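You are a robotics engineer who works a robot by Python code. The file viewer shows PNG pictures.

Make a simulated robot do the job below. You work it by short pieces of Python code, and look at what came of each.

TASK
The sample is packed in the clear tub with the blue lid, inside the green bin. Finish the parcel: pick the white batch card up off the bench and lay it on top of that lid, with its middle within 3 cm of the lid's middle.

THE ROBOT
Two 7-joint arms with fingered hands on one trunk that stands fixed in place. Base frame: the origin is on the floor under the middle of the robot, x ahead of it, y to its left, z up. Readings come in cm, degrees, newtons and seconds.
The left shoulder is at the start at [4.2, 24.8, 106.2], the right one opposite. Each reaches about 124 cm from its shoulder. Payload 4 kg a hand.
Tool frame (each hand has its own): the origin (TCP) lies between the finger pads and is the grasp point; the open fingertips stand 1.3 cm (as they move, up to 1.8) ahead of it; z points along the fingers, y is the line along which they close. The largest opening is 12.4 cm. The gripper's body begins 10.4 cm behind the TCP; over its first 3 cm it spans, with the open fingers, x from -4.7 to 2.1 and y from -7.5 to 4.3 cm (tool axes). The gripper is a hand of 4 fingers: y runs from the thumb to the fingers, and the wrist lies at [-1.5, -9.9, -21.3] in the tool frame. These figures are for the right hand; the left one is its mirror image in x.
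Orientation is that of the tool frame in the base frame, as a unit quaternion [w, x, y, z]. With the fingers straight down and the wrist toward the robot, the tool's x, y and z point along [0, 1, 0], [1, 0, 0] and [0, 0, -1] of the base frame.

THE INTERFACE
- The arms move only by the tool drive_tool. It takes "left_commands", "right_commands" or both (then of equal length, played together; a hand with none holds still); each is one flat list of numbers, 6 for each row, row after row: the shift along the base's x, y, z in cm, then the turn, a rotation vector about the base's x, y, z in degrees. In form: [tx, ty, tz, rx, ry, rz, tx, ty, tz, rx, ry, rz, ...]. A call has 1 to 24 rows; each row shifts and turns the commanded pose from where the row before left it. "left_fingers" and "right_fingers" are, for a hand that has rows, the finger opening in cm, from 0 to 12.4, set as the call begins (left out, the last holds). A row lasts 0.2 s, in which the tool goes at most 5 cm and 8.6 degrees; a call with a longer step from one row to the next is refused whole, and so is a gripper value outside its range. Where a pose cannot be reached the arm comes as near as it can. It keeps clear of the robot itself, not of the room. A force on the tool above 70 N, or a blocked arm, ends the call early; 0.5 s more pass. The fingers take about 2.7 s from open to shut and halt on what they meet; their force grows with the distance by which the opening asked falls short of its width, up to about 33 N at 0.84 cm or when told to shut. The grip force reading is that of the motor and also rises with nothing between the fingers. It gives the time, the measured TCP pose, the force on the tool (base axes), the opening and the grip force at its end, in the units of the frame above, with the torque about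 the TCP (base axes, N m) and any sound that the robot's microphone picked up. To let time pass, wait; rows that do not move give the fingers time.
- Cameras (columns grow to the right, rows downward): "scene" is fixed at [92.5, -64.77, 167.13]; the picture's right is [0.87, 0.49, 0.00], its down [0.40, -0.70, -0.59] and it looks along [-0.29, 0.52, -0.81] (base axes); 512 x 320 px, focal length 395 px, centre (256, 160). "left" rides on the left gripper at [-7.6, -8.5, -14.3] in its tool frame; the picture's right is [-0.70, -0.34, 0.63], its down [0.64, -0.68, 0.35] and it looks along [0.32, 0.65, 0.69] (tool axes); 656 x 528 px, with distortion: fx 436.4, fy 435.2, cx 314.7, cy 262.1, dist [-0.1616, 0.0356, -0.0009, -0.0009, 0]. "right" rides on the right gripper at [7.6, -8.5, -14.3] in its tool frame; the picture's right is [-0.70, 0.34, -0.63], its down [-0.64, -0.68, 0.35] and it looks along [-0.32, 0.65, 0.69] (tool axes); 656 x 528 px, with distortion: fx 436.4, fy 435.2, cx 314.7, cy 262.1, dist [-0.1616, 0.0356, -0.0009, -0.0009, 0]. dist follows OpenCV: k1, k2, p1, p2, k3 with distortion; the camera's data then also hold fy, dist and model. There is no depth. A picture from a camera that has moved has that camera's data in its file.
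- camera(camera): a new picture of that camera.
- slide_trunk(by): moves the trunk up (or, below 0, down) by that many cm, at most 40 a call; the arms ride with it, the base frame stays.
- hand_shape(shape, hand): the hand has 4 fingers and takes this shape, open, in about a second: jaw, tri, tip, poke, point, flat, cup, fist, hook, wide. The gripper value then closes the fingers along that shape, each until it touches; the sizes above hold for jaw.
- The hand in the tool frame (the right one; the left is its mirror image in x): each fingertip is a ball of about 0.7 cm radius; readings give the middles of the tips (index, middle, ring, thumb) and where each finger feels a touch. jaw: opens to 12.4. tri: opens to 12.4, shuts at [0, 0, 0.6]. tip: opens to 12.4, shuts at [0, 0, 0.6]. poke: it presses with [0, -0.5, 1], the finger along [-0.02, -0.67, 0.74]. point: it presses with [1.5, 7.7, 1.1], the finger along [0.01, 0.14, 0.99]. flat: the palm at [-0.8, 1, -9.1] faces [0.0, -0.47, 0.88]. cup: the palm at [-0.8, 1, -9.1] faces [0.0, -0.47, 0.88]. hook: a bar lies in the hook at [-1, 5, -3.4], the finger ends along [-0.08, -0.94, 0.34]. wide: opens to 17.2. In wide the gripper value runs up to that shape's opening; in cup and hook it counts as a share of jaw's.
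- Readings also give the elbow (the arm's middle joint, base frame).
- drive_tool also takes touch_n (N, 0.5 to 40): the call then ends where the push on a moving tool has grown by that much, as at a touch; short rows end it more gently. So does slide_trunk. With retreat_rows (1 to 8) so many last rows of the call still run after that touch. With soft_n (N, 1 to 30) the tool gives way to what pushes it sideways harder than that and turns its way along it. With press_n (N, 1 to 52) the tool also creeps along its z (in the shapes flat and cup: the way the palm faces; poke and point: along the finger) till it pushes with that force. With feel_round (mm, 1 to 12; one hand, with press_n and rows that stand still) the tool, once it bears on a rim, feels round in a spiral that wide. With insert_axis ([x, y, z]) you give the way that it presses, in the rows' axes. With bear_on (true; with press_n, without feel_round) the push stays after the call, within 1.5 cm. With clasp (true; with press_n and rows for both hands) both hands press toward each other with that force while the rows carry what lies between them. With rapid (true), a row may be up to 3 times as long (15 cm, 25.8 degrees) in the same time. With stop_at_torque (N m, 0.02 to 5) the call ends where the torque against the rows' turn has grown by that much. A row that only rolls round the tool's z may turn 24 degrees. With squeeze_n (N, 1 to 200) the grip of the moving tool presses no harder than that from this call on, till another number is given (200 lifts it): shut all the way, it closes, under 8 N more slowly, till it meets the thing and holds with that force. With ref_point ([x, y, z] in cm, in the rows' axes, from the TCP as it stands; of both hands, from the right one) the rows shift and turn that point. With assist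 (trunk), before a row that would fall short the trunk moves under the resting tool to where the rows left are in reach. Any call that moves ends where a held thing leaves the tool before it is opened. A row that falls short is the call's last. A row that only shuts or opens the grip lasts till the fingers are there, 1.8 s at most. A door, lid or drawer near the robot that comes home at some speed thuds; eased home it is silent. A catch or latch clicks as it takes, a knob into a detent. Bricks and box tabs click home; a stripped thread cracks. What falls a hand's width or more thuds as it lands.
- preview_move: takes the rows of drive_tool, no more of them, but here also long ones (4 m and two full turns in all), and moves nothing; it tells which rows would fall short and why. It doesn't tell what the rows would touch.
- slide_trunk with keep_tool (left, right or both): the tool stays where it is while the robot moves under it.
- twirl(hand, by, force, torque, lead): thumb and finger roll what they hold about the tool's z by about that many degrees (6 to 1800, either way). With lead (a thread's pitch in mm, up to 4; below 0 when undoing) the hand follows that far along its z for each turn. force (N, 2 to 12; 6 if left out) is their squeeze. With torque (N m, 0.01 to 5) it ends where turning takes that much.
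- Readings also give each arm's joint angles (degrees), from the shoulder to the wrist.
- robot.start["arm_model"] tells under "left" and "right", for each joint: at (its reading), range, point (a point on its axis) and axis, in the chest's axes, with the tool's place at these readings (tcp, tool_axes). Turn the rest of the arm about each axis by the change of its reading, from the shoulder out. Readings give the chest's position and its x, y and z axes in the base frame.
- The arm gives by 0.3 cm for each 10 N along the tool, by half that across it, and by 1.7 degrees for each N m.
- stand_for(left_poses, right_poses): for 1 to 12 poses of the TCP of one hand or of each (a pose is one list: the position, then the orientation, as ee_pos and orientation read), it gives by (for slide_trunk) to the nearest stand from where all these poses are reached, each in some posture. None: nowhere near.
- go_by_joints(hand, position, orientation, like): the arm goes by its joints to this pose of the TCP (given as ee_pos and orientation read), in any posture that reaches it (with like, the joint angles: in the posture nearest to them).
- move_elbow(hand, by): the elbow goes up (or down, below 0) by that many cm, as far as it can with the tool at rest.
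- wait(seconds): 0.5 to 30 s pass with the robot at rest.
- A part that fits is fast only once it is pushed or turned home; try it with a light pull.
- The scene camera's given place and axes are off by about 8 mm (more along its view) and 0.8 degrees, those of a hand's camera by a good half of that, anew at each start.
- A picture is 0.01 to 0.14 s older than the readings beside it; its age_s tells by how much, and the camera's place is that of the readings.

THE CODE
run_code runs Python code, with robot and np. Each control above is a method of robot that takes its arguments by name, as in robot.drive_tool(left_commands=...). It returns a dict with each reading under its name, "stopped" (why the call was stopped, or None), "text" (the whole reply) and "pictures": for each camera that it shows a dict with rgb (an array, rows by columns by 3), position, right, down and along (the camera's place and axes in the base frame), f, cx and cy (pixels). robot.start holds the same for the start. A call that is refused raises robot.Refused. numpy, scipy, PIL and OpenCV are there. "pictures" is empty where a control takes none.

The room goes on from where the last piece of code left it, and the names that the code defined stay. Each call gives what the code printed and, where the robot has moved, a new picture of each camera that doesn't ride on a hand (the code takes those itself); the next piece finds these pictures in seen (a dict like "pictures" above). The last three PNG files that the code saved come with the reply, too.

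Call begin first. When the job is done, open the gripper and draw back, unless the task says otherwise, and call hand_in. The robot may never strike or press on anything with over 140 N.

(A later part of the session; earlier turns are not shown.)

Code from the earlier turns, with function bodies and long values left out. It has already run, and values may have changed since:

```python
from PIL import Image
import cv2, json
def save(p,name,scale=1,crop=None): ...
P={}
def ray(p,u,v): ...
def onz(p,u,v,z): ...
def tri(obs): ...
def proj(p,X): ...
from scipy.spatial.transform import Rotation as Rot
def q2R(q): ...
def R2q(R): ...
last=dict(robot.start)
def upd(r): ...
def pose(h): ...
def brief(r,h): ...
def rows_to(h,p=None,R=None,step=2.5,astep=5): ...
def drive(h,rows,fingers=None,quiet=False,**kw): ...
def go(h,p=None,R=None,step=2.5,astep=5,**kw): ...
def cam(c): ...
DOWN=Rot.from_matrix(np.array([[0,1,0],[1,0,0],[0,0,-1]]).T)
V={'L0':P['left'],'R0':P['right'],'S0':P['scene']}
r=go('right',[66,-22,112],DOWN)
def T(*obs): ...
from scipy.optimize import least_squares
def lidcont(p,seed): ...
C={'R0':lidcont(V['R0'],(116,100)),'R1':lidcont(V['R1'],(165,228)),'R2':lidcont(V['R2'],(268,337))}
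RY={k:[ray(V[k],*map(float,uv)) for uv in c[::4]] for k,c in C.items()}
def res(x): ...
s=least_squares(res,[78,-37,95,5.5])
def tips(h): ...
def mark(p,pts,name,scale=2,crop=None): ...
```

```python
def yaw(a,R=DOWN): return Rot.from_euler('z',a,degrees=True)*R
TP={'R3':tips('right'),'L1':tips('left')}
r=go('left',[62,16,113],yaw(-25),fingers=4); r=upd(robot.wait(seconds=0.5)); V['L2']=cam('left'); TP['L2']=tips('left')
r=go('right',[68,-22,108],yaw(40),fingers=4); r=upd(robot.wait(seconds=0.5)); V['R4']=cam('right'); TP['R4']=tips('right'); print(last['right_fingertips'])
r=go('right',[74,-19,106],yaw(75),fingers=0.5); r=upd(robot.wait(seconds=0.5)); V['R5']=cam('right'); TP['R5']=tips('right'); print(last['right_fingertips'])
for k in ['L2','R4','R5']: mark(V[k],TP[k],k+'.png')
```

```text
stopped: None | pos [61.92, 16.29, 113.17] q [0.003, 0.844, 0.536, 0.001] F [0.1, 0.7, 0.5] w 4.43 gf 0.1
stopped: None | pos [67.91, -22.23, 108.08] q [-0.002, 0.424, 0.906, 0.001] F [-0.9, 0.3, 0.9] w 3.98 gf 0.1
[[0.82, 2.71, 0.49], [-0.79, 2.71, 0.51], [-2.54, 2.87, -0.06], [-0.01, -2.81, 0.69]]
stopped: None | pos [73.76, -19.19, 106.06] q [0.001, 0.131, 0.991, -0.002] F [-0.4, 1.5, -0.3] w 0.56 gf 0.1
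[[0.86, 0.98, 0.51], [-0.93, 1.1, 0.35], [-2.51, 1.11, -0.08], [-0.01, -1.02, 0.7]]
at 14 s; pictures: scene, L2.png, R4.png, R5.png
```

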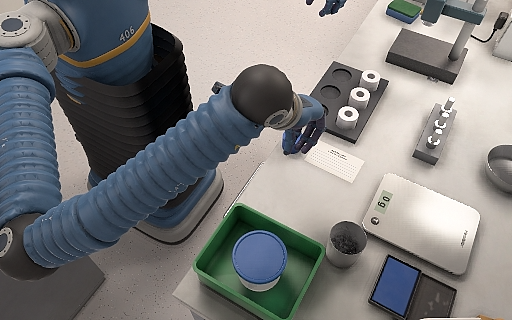

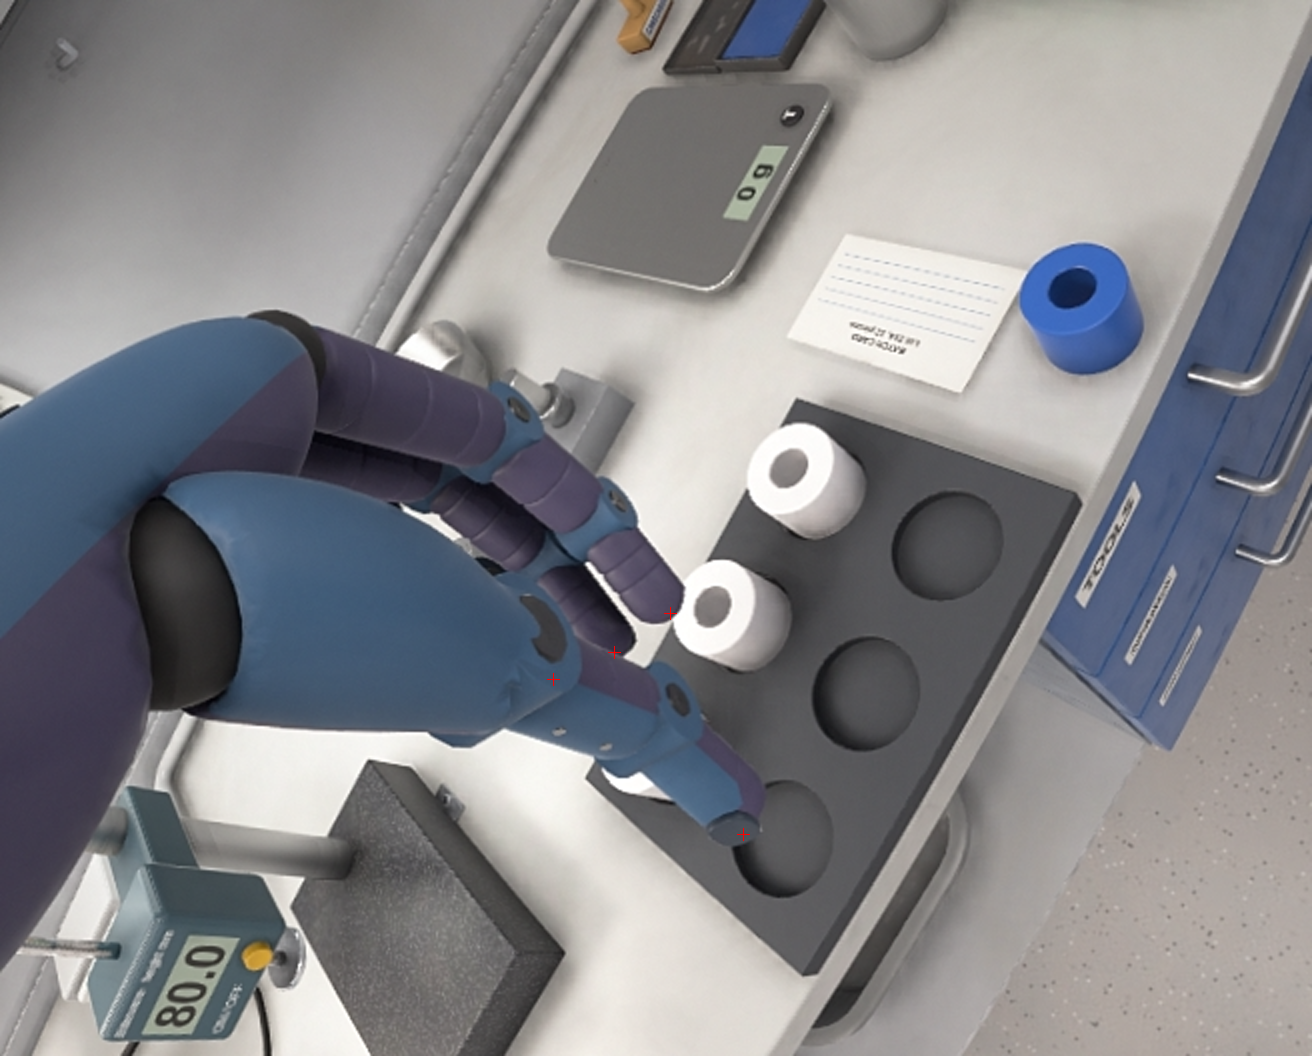

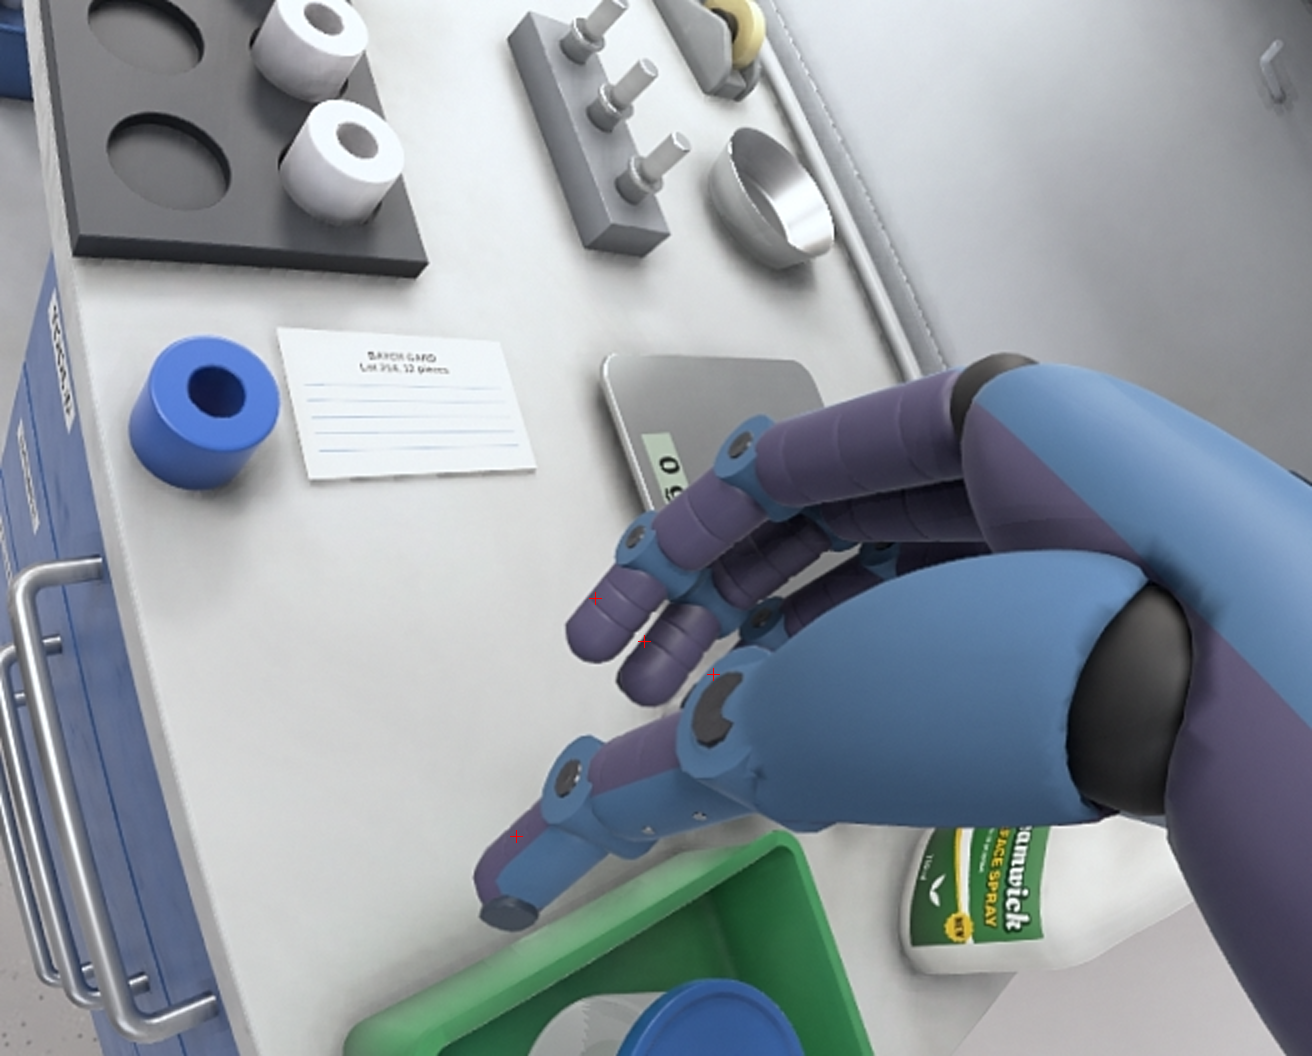

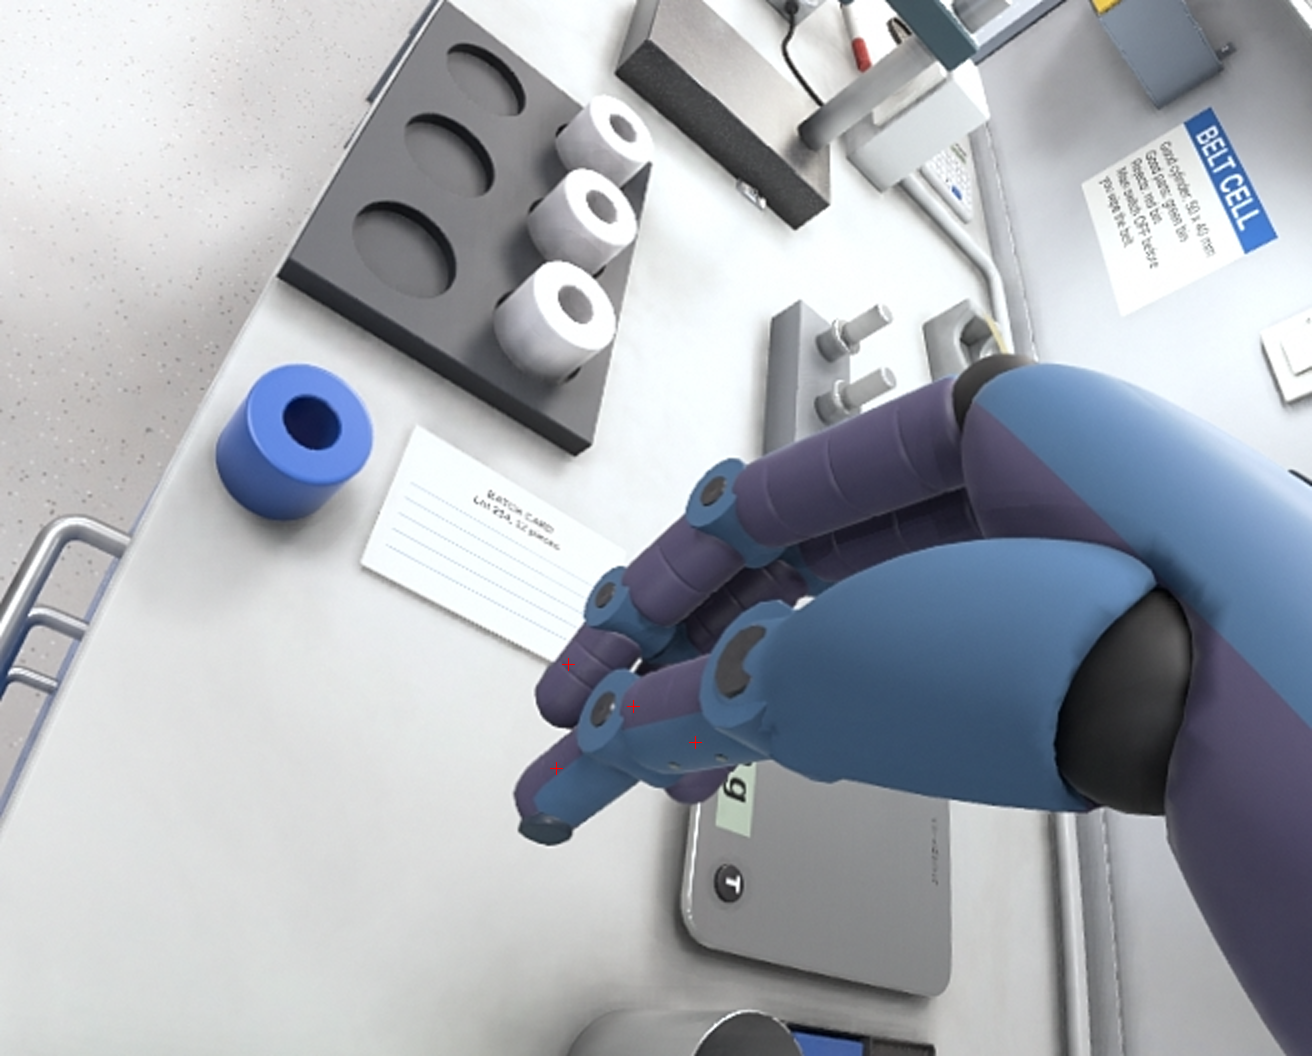

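```python
OBS={
'cFR':[('R2',105,217,2),('R3',263,344,2),('R4',536,469,2),('L1',989,384,2),('L2',847,234,2),('S0',1057,549,3)],
'cNR':[('R3',79,506,2),('R4',309,479,2),('R5',360,564,2),('L1',1150,565,2),('S0',914,482,3)],
'cFL':[('R3',148,235,2),('R4',499,342,2),('L1',874,477,2),('L2',787,336,2),('S0',1093,483,3)],
'cNL':[('R4',277,327,2),('R5',416,425,2),('L1',1011,665,2),('L2',962,392,2),('S0',955,420,3)],
'T':[('R1',171,53,2),('R2',320,226,2),('R3',464,342,2),('R5',729,883,2),('L1',992,189,2),('L2',791,116,2),('S0',1125,662,3)],
'roll':[('R4',216,391,2),('R5',311,422,2),('L1',1164,662,2),('L2',1072,287,2),('S0',878,408,3)],
'w1':[('R4',357,140,2),('R5',574,305,2),('L1',789,680,2),('L2',788,468,2),('S0',1045,341,3)],
'w2':[('R4',323,18,2),('R5',602,206,2),('L1',666,775,2),('L2',712,607,2),('S0',1080,282,3)],
'trayFR':[('R3',30,205,2),('R4',428,263,2),('R5',591,443,2),('L1',848,571,2),('L2',797,399,2),('S0',1065,420,3)],
'bFL':[('R0',180,20,1.5),('R1',318,230,2),('R2',498,430,2),('R3',652,553,2),('R4',785,838,2),('S0',969,742,3)],
'bFR':[('R0',347,178,1.5),('R1',549,440,2),('R2',705,620,2)],
'bNR':[('R0',178,348,1.5),('R1',355,750,2),('R2',575,955,2),('S0',585,797,3)],
'bNL':[('R1',20,490,2),('R2',278,755,2),('R3',496,900,2),('S0',712,615,3)],
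'h1':[('R4',102,568,2),('L2',1189,374,2)],
'h2':[('R2',128,815,2),('R3',298,928,2),('R4',215,1005,2)],
}
TOBS=[('R3',0,655,505),('R3',1,701,547),('R3',2,756,580),('R4',0,595,634),('R4',1,646,677),('R5',0,565,697),
      ('L1',0,596,468),('L1',1,551,511),('L1',2,497,543),('L2',0,654,595),('L2',1,605,630)]
def corr(p,x):
    B=np.array([p['right'],p['down'],p['along']]).T
    U,_,Vt=np.linalg.svd(B);B=U@Vt
    B2=B@Rot.from_rotvec(x[:3],degrees=True).as_matrix()
    q=dict(p);q['position']=np.array(p['position'])+B@x[3:6];q['right'],q['down'],q['along']=B2.T
    return q
names=list(OBS)
X0=np.array([T(*OBS[n])[0] for n in names])
def bres(x):
    cal={'R':x[0:6],'L':x[6:12],'S':x[12:18]};X=x[18:].reshape(-1,3)
    W={k:corr(V[k],cal[k[0]]) for k in V};out=[]
    for n,Xi in zip(names,X):
        for k,u,v,s in OBS[n]: out+=list((proj(W[k],Xi)-[(u+.5)/s-.5,(v+.5)/s-.5])/1.0)
    for k,i,u,v in TOBS: out+=list((proj(W[k],TP[k][i])-[u/2,v/2])/2.5)
    out+=list(x[0:3]/.5)+list(x[3:6]/.5)+list(x[6:9]/.5)+list(x[9:12]/.5)+list(x[12:15]/.8)+list(x[15:18]/1.)
    return np.array(out)
s=least_squares(bres,np.r_[np.zeros(18),X0.ravel()],loss='soft_l1')
CAL={'right':s.x[0:6],'left':s.x[6:12],'scene':s.x[12:18]};print({k:v.round(2) for k,v in CAL.items()},np.std(s.fun))
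PT=dict(zip(names,s.x[18:].reshape(-1,3)))
for n in names: print(n,PT[n].round(2))
print(np.linalg.norm(PT['cFR']-PT['cNR']),np.linalg.norm(PT['cFR']-PT['cFL']))
W={k:corr(V[k],CAL[{'R':'right','L':'left','S':'scene'}[k[0]]]) for k in V}
RY={k:[ray(W[k],*map(float,uv)) for uv in c[::4]] for k,c in C.items()}
s2=least_squares(res,[78,-37,95,5.5]); print('lid',s2.x,np.std(s2.fun))
z=PT['cFR'][2]
print('edge',[onz(W[k],u/s_,v/s_,z).round(1) for k,u,v,s_ in [('R3',0,712,2),('R3',300,908,2),('R2',0,706,2),('R1',0,640,2),('L2',1312,25,2),('L2',1100,470,2),('R5',0,835,2),('R5',200,410,2)]])
def cam(c): return corr(robot.camera(camera=c)['pictures'][c],CAL[c])
```

```text
{'right': array([ 0.17,  0.31,  0.05, -0.09, -0.65,  0.24]), 'left': array([-0.66,  0.47,  0.3 ,  0.23,  0.11, -0.89]), 'scene': array([ 0.07, -0.56, -0.44,  0.24, -0.23,  1.08])} 0.6533143423411665
cFR [85.66 -8.83 88.51]
cNR [73.12 -8.41 88.39]
cFL [85.9  -1.27 88.58]
cNL [73.29 -0.93 88.56]
T [ 93.87 -16.33  90.08]
roll [68.4  -6.01 92.29]
w1 [77.39  7.04 93.02]
w2 [77.35 15.04 93.06]
trayFR [81.74  2.54 89.86]
bFL [ 87.13 -30.12  94.95]
bFR [ 87.26 -45.64  94.78]
bNR [ 67.92 -45.59  94.95]
bNL [ 67.93 -30.27  94.97]
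h1 [65.9  -8.71 80.06]
h2 [ 65.76 -28.75  80.05]
12.543763838316025 7.556754440346498
lid [ 77.59620742 -37.88083684  95.57306396   5.35292428] 0.10579678242759333
edge [array([ 64.8, -11.7,  88.5]), array([ 65. , -25.6,  88.5]), array([ 64.9, -21.4,  88.5]), array([ 65. , -32.6,  88.5]), array([ 64.4, -25.2,  88.5]), array([64.8,  0.8, 88.5]), array([ 64.9, -22.3,  88.5]), array([64.8, -5.6, 88.5])]
at 14 s; pictures: none, as the robot has not moved
```

```python
print('cup top',tri([(W['R1'],297/2,132/2),(W['R2'],469/2,328/2),(W['R3'],622/2,452/2)]))
r=go('right',[78,-12,104],DOWN,fingers=3)
r=go('right',[81.5,-4.9,94],DOWN,step=1.5)
r=upd(robot.wait(seconds=0.5)); print(r['text'])
a=cam('left');b=cam('right')
cardpts=[PT[k] for k in ['cFR','cNR','cFL','cNL']]
mark(a,list(tips('right'))+cardpts,'a.png');mark(b,list(tips('right'))+cardpts,'b.png')
```

```text
cup top (array([ 90.53017582, -25.82742999,  95.45402253]), [np.float64(0.03632488849544539), np.float64(0.05067909827061992), np.float64(0.039240251075514314)])
stopped: None | pos [78.05, -11.71, 104.03] q [0.001, 0.708, 0.707, 0.0] F [0.4, -0.8, 1.4] w 2.93 gf 0.1
stopped: None | pos [81.58, -5.09, 93.92] q [0.002, 0.707, 0.707, -0.001] F [0.5, 0.1, -0.4] w 2.93 gf 0.0
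time_s: 21.0
left_ee_pos: [61.82, 16.12, 112.98]
left_orientation: [0.002, 0.845, 0.535, -0.001]
left_force: [-0.1, -0.3, 0.7]
left_mean force: [0.04, 0.16, -0.13]
left_torque: [0.03, -0.05, 0.0]
left_grip_width: 4.06
left_finger_force: 0.1
left_shape: jaw
left_fingertips: [[-0.79, 2.74, 0.53], [0.91, 2.71, 0.37], [2.46, 2.82, -0.06], [-0.03, -2.78, 0.75]]
left_joint angles: [101.8, 47.9, -56.3, 120.0, 82.5, -94.2, 44.4]
left_elbow: [41.17, 61.52, 110.01]
right_ee_pos: [81.57, -5.11, 93.93]
right_orientation: [0.002, 0.707, 0.707, -0.001]
right_force: [0.5, 0.2, -0.5]
right_mean force: [0.03, 0.03, 0.07]
right_torque: [0.02, -0.01, 0.0]
right_grip_width: 2.93
right_finger_force: 0.2
right_shape: jaw
right_fingertips: [[0.84, 2.26, 0.51], [-0.92, 2.15, 0.41], [-2.5, 2.3, -0.03], [0.04, -2.17, 0.67]]
right_joint angles: [92.0, 30.2, -70.1, 100.2, 52.3, -91.3, 62.7]
right_elbow: [50.8, -48.47, 102.0]
trunk travel left (down, up): [-22.5, 25.3]
chest position: [0.84, 0.14, 106.53]
chest axes: [[0.9873, -0.0002, -0.1592], [0.0, 1.0, -0.0011], [0.1592, 0.001, 0.9873]]
at 21 s; pictures: scene, a.png, b.png
```

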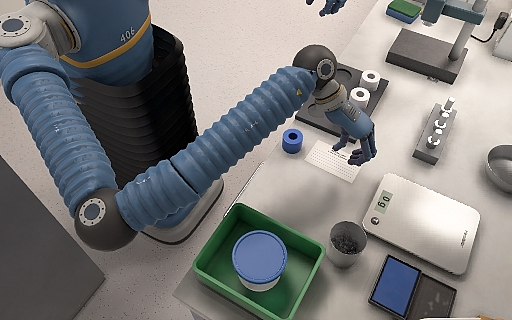

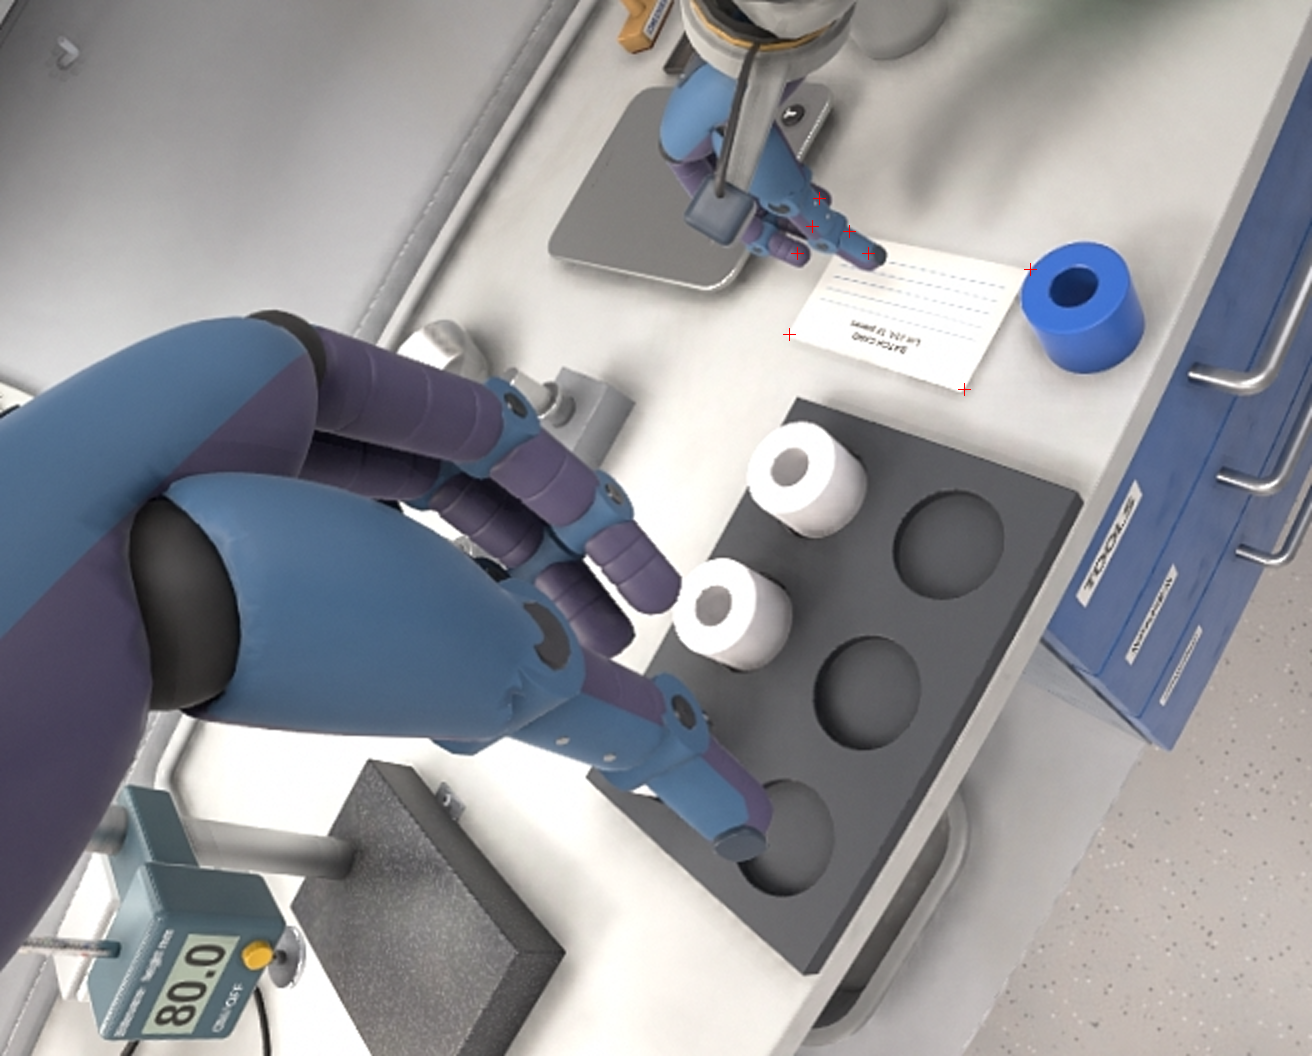

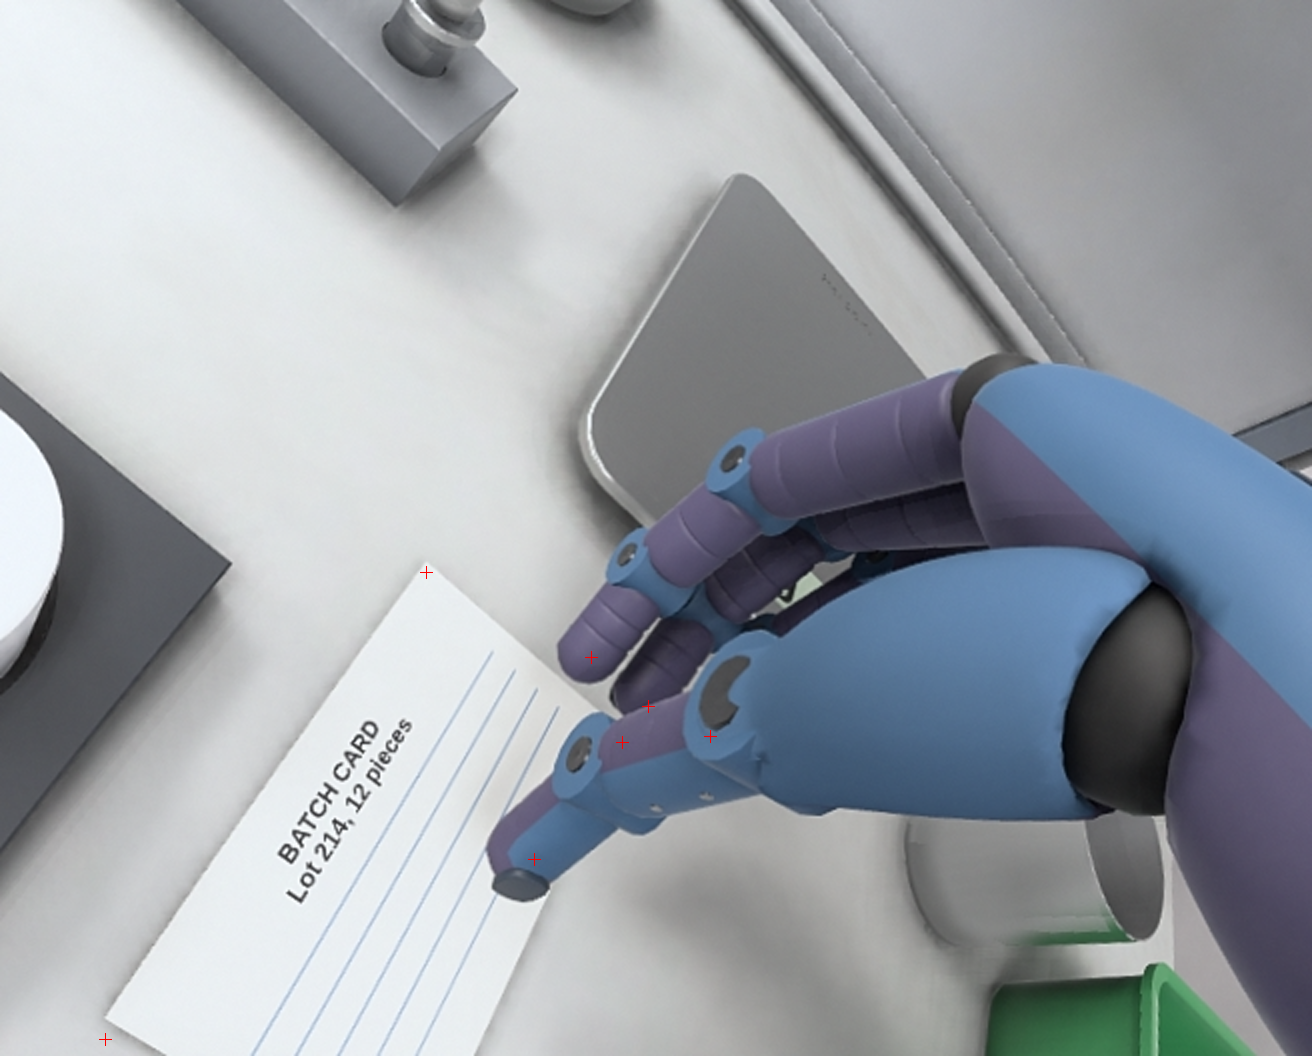

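```python
RS=Rot.from_euler('y',2.5,degrees=True)*DOWN
r=go('right',[81.3,-4.9,91.2],RS,step=1)
r=drive('right',[[0,0,-0.15,0,0,0]]*20,touch_n=2.5)
r=upd(robot.wait(seconds=0.6)); print('\n'.join(l for l in r['text'].split('\n') if not l.startswith('left')))
print(tips('right'))
```

```text
stopped: None | pos [81.31, -4.74, 91.13] q [-0.016, 0.707, 0.707, -0.015] F [0.1, -1.0, -0.1] w 2.93 gf 0.1
stopped: stopped in row 13 (right hand): the force on the tool changed by as much as was asked; the commanded pose now lies on the row's line, as far along as the tool got | pos [81.39, -4.88, 89.56] q [-0.014, 0.707, 0.707, -0.014] F [0.2, 1.0, 1.2] w 3.16 gf 0.1
time_s: 25.7
right_ee_pos: [81.39, -4.89, 89.57]
right_orientation: [-0.014, 0.707, 0.707, -0.014]
right_force: [0.1, -0.5, -0.3]
right_mean force: [-0.11, 0.43, 0.35]
right_torque: [0.02, 0.03, -0.02]
right_grip_width: 3.12
right_finger_force: 0.1
right_shape: jaw
right_fingertips: [[0.84, 2.26, 0.51], [-0.92, 2.15, 0.41], [-2.5, 2.3, -0.03], [-0.01, -2.45, 0.83]]
right_touch: [-, -, -, [0.04, -2.29, 1.55]]
right_joint angles: [89.7, 30.2, -71.4, 99.8, 52.5, -90.1, 63.3]
right_elbow: [50.45, -47.97, 99.86]
trunk travel left (down, up): [-22.5, 25.3]
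chest position: [0.84, 0.14, 106.53]
chest axes: [[0.9873, -0.0002, -0.1592], [0.0, 1.0, -0.0011], [0.1592, 0.0011, 0.9873]]
[[83.62803822 -4.05       88.97092994]
 [83.52208329 -5.81       89.07520627]
 [83.68938462 -7.39       89.50892308]
 [78.90906222 -4.9        88.83764233]]
at 26 s; pictures: scene
```

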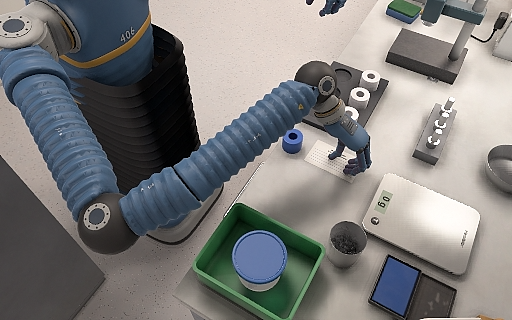

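```python
def rt(r): print('\n'.join(l for l in r['text'].split('\n') if not l.startswith(('left','chest','trunk'))))
r=drive('right',[[0,0,0,0,0,0]]*5,press_n=4); rt(r)
r=drive('right',[[0,-0.4,0,0,0,0]]*8,press_n=4); rt(r)
a=cam('left');b=cam('right')
mark(a,list(tips('right'))+cardpts,'a.png',3,(300,0,656,260));mark(b,list(tips('right'))+cardpts,'b.png')
```

```text
stopped: None | pos [81.15, -4.65, 89.57] q [-0.014, 0.707, 0.707, -0.012] F [-0.8, -1.2, 3.7] w 2.97 gf 0.1
time_s: 27.1
right_ee_pos: [81.15, -4.65, 89.57]
right_orientation: [-0.014, 0.707, 0.707, -0.012]
right_force: [-0.8, -1.2, 3.7]
right_mean force: [0.58, 0.44, 4.19]
right_torque: [0.02, -0.07, 0.0]
right_grip_width: 2.97
right_finger_force: 0.1
right_shape: jaw
right_fingertips: [[0.83, 2.1, 0.46], [-0.92, 2.15, 0.41], [-2.5, 2.3, -0.03], [-0.02, -2.27, 0.77]]
right_touch: [[0.82, 2.08, 1.33], -, -, [0.02, -2.19, 1.46]]
right_joint angles: [89.6, 30.2, -71.4, 99.8, 52.3, -89.9, 63.3]
right_elbow: [50.43, -48.01, 99.84]
right joints allow a turn about the tool's z of: [130.0, -220.0]
stopped: None | pos [81.33, -8.02, 89.59] q [-0.014, 0.707, 0.707, -0.012] F [-0.3, 0.8, 2.9] w 3.06 gf 0.1
time_s: 29.1
right_ee_pos: [81.33, -8.02, 89.59]
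right_orientation: [-0.014, 0.707, 0.707, -0.012]
right_force: [-0.3, 0.8, 2.9]
right_torque: [0.07, -0.04, 0.02]
right_grip_width: 3.06
right_finger_force: 0.1
right_shape: jaw
right_fingertips: [[0.89, 2.06, 0.5], [-0.92, 2.15, 0.41], [-2.5, 2.3, -0.03], [-0.02, -2.27, 0.77]]
right_touch: [[0.87, 2.22, 1.32], -, -, -]
right_joint angles: [88.9, 33.1, -70.4, 101.1, 52.8, -89.2, 61.6]
right_elbow: [49.13, -50.18, 99.38]
right joints allow a turn about the tool's z of: [130.0, -210.0]
at 29 s; pictures: scene, a.png, b.png
```

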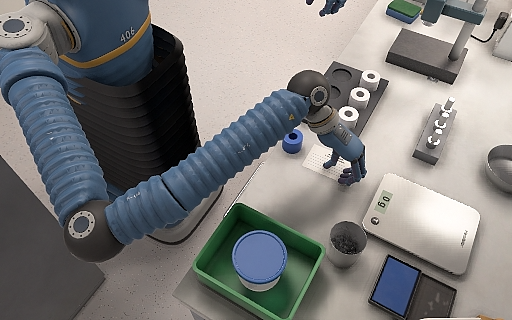

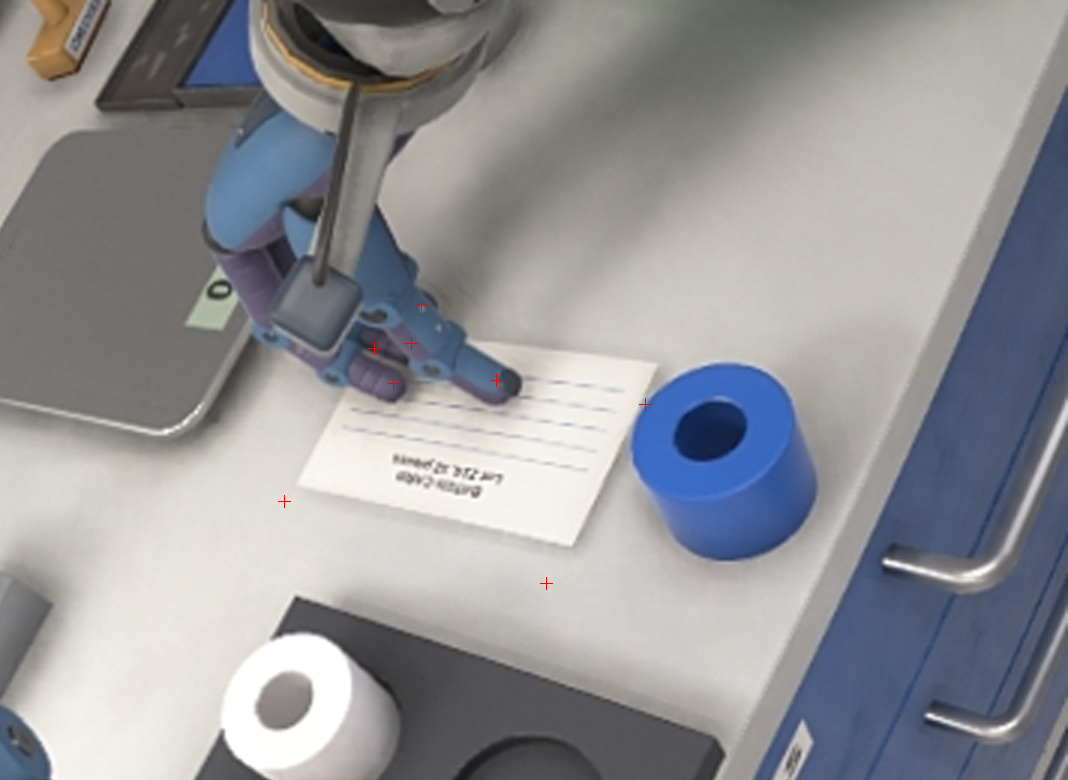

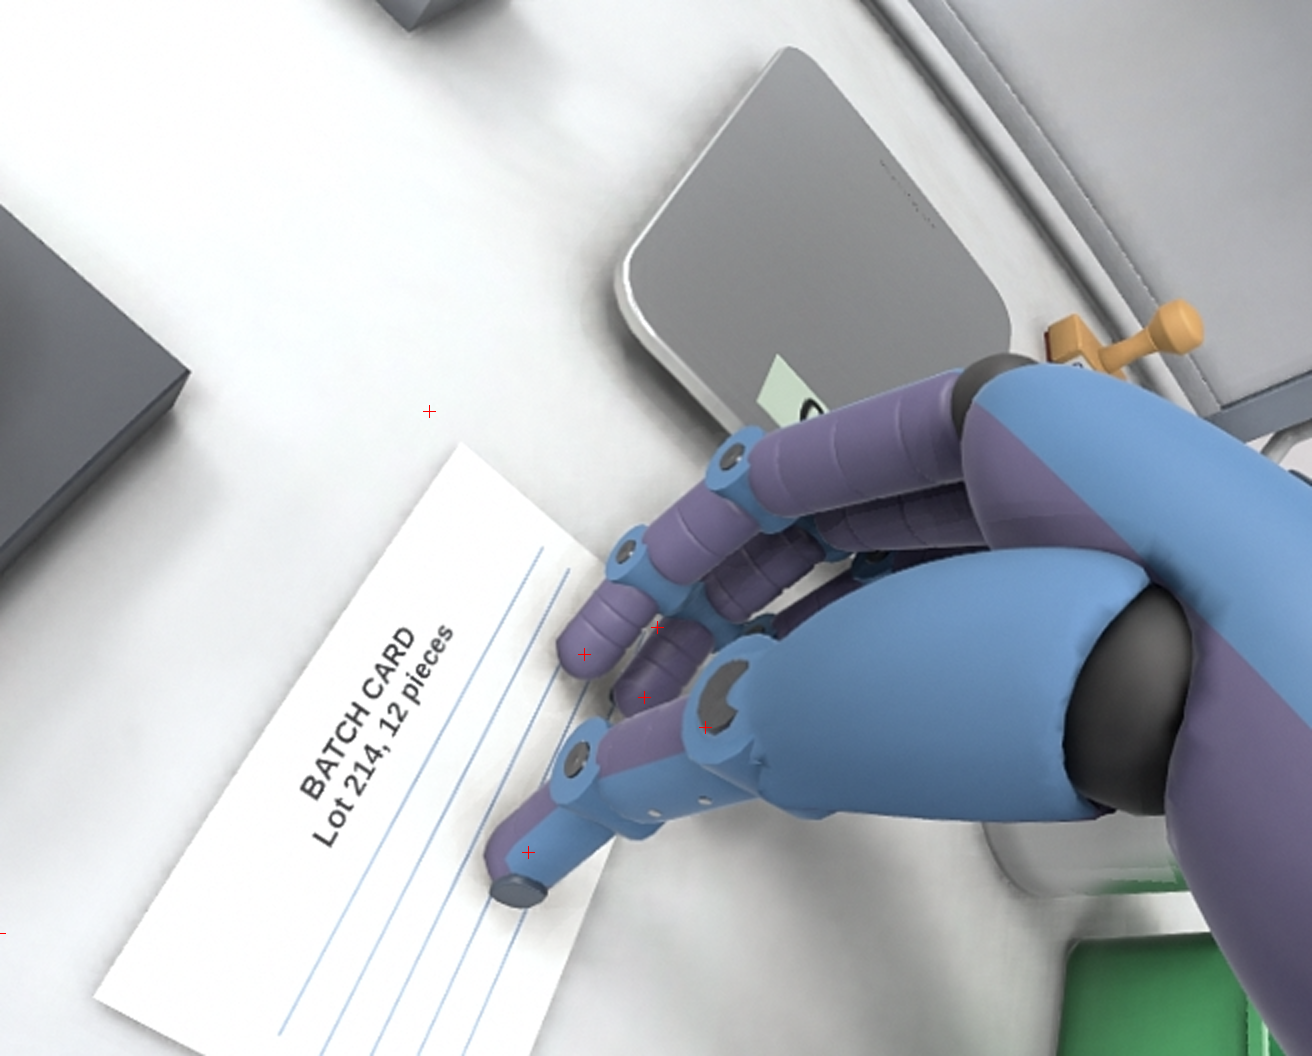

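```python
ZB=88.1
print('FL',onz(b,460/2,442/2,ZB),'NL',onz(b,94/2,998/2,ZB))
print('L: FL',onz(a,300+299/3,485/3,ZB),'NL',onz(a,300+573/3,546/3,ZB),'NR',onz(a,300+658/3,363/3,ZB))
r=drive('right',[[0,0,0,0,0,0]]*5,press_n=7); print(r['right_touch'],r.get('right_mean force'))
for i in range(3):
    r=drive('right',[[0,-0.25,0,0,0,0]]*4); print(r.get('right_touch'),r['right_fingertips'])
r=upd(robot.wait(seconds=0.6)); print(r.get('right_mean force'))
a=cam('left');b=cam('right')
mark(a,list(tips('right'))+cardpts,'a.png',3,(300,0,656,260));mark(b,list(tips('right'))+cardpts,'b.png')
```

```text
FL [86.20986926 -2.31005611 88.1       ] NL [73.18075027 -2.72042794 88.1       ]
L: FL [85.97977329 -2.29433775 88.1       ] NL [73.27598215 -2.67356364 88.1       ] NR [ 73.55844627 -10.2690004   88.1       ]
stopped: None | pos [81.37, -8.06, 89.55] q [-0.014, 0.707, 0.707, -0.011] F [1.1, 1.6, 6.7] w 3.02 gf 0.1
[[0.86, 2.11, 1.32], None, None, [-0.1, -2.28, 1.33]] [0.85, 1.37, 6.14]
stopped: None | pos [81.16, -8.82, 89.6] q [-0.014, 0.706, 0.708, -0.012] F [-0.2, 1.9, 7.8] w 3.03 gf 0.0
[[0.84, 2.0, 1.21], None, None, [0.0, -2.28, 1.42]] [[0.8, 2.03, 0.33], [-0.92, 2.15, 0.41], [-2.5, 2.3, -0.03], [-0.01, -2.31, 0.69]]
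stopped: None | pos [81.22, -9.8, 89.56] q [-0.013, 0.706, 0.708, -0.011] F [-0.3, 2.0, 7.7] w 3.04 gf 0.1
[[0.8, 2.2, 1.34], None, None, [0.03, -2.26, 1.43]] [[0.79, 2.25, 0.5], [-0.92, 2.15, 0.41], [-2.5, 2.3, -0.03], [-0.01, -2.31, 0.69]]
stopped: None | pos [81.22, -11.04, 89.58] q [-0.014, 0.706, 0.708, -0.011] F [0.7, 3.1, 9.3] w 2.95 gf 0.0
[[0.85, 2.21, 1.31], None, None, None] [[0.74, 2.19, 0.71], [-0.92, 2.15, 0.41], [-2.5, 2.3, -0.03], [-0.01, -2.31, 0.69]]
[0.24, 2.23, 7.7]
at 34 s; pictures: scene, a.png, b.png
```

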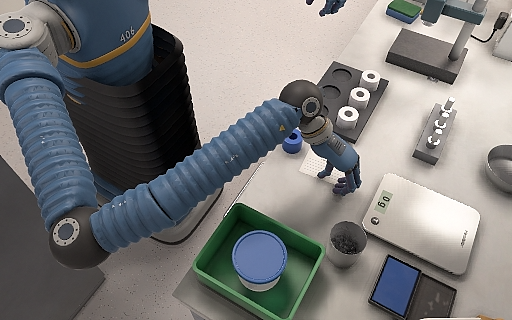

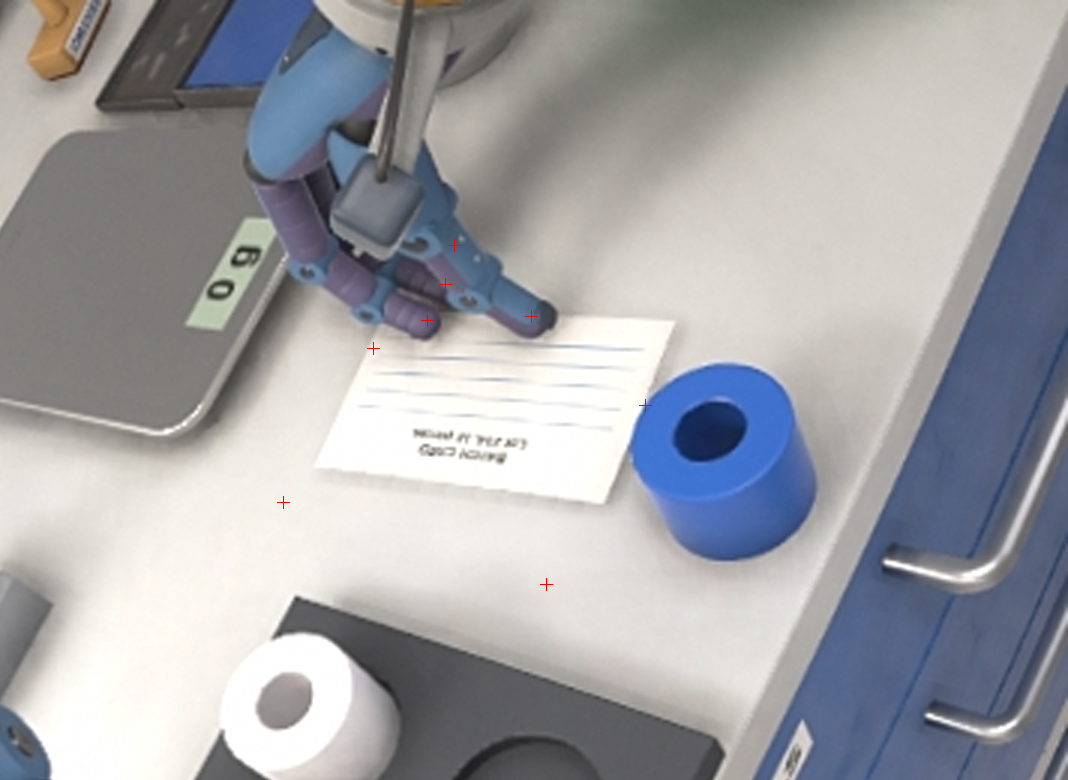

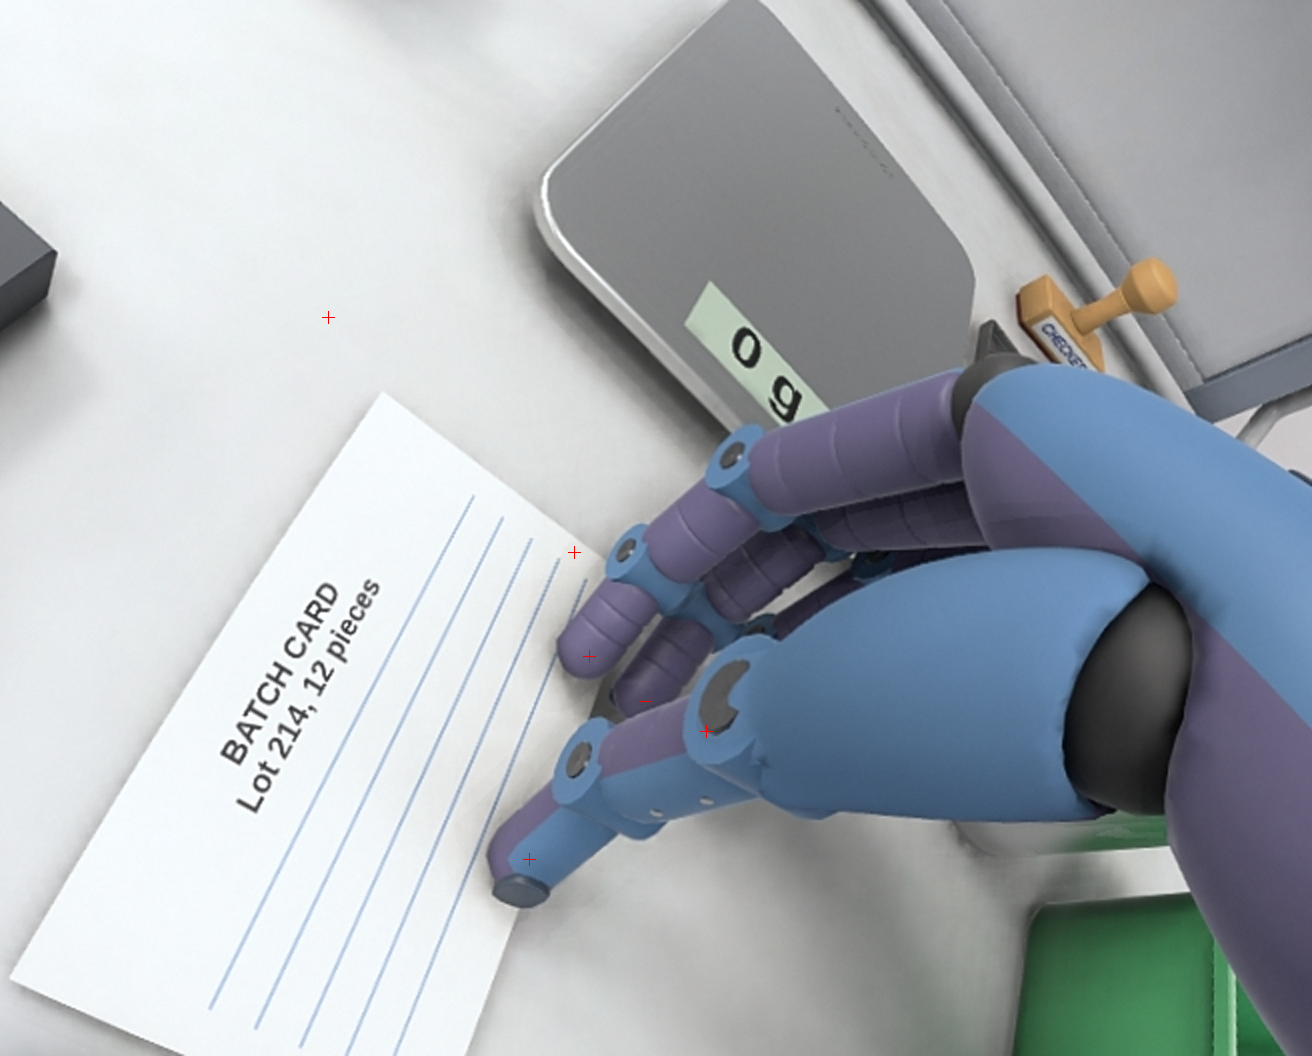

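```python
r=drive('right',[[0,0,0.5,0,0,0]]*4+[[0,0,1.5,0,0,0]]*2)
r=go('right',[68,-12,101],DOWN,step=1.5)
r=upd(robot.hand_shape(shape='flat',hand='right')); rt(r)
print(tips('right'))
a=cam('left');b=cam('right')
mark(a,list(tips('right')),'a.png');mark(b,list(tips('right')),'b.png')
```

```text
stopped: None | pos [81.07, -10.92, 94.06] q [-0.015, 0.707, 0.707, -0.015] F [0.4, 0.1, -0.9] w 3.06 gf 0.1
stopped: None | pos [68.1, -11.99, 101.19] q [-0.003, 0.708, 0.706, 0.0] F [-0.3, 0.0, 0.5] w 3.06 gf 0.1
time_s: 39.4
right_ee_pos: [68.13, -11.97, 101.23]
right_orientation: [-0.004, 0.707, 0.707, 0.0]
right_force: [0.1, -0.4, 0.3]
right_torque: [0.0, 0.0, 0.01]
right_grip_width: 11.63
right_finger_force: 0.0
right_shape: flat
right_fingertips: [[1.12, 11.19, -1.98], [-1.05, 12.67, -1.4], [-3.21, 11.61, -2.2], [5.37, 7.47, -5.2]]
right_joint angles: [94.4, 41.1, -63.9, 119.0, 61.8, -100.6, 68.2]
right_elbow: [45.71, -56.59, 104.68]
[[ 79.33104092 -10.86104092 103.15296441]
 [ 80.80770108 -13.02770108 102.55233267]
 [ 79.75220957 -15.19220957 103.34608368]
 [ 75.629386    -6.629386   106.41795255]]
at 39 s; pictures: scene, a.png, b.png
```

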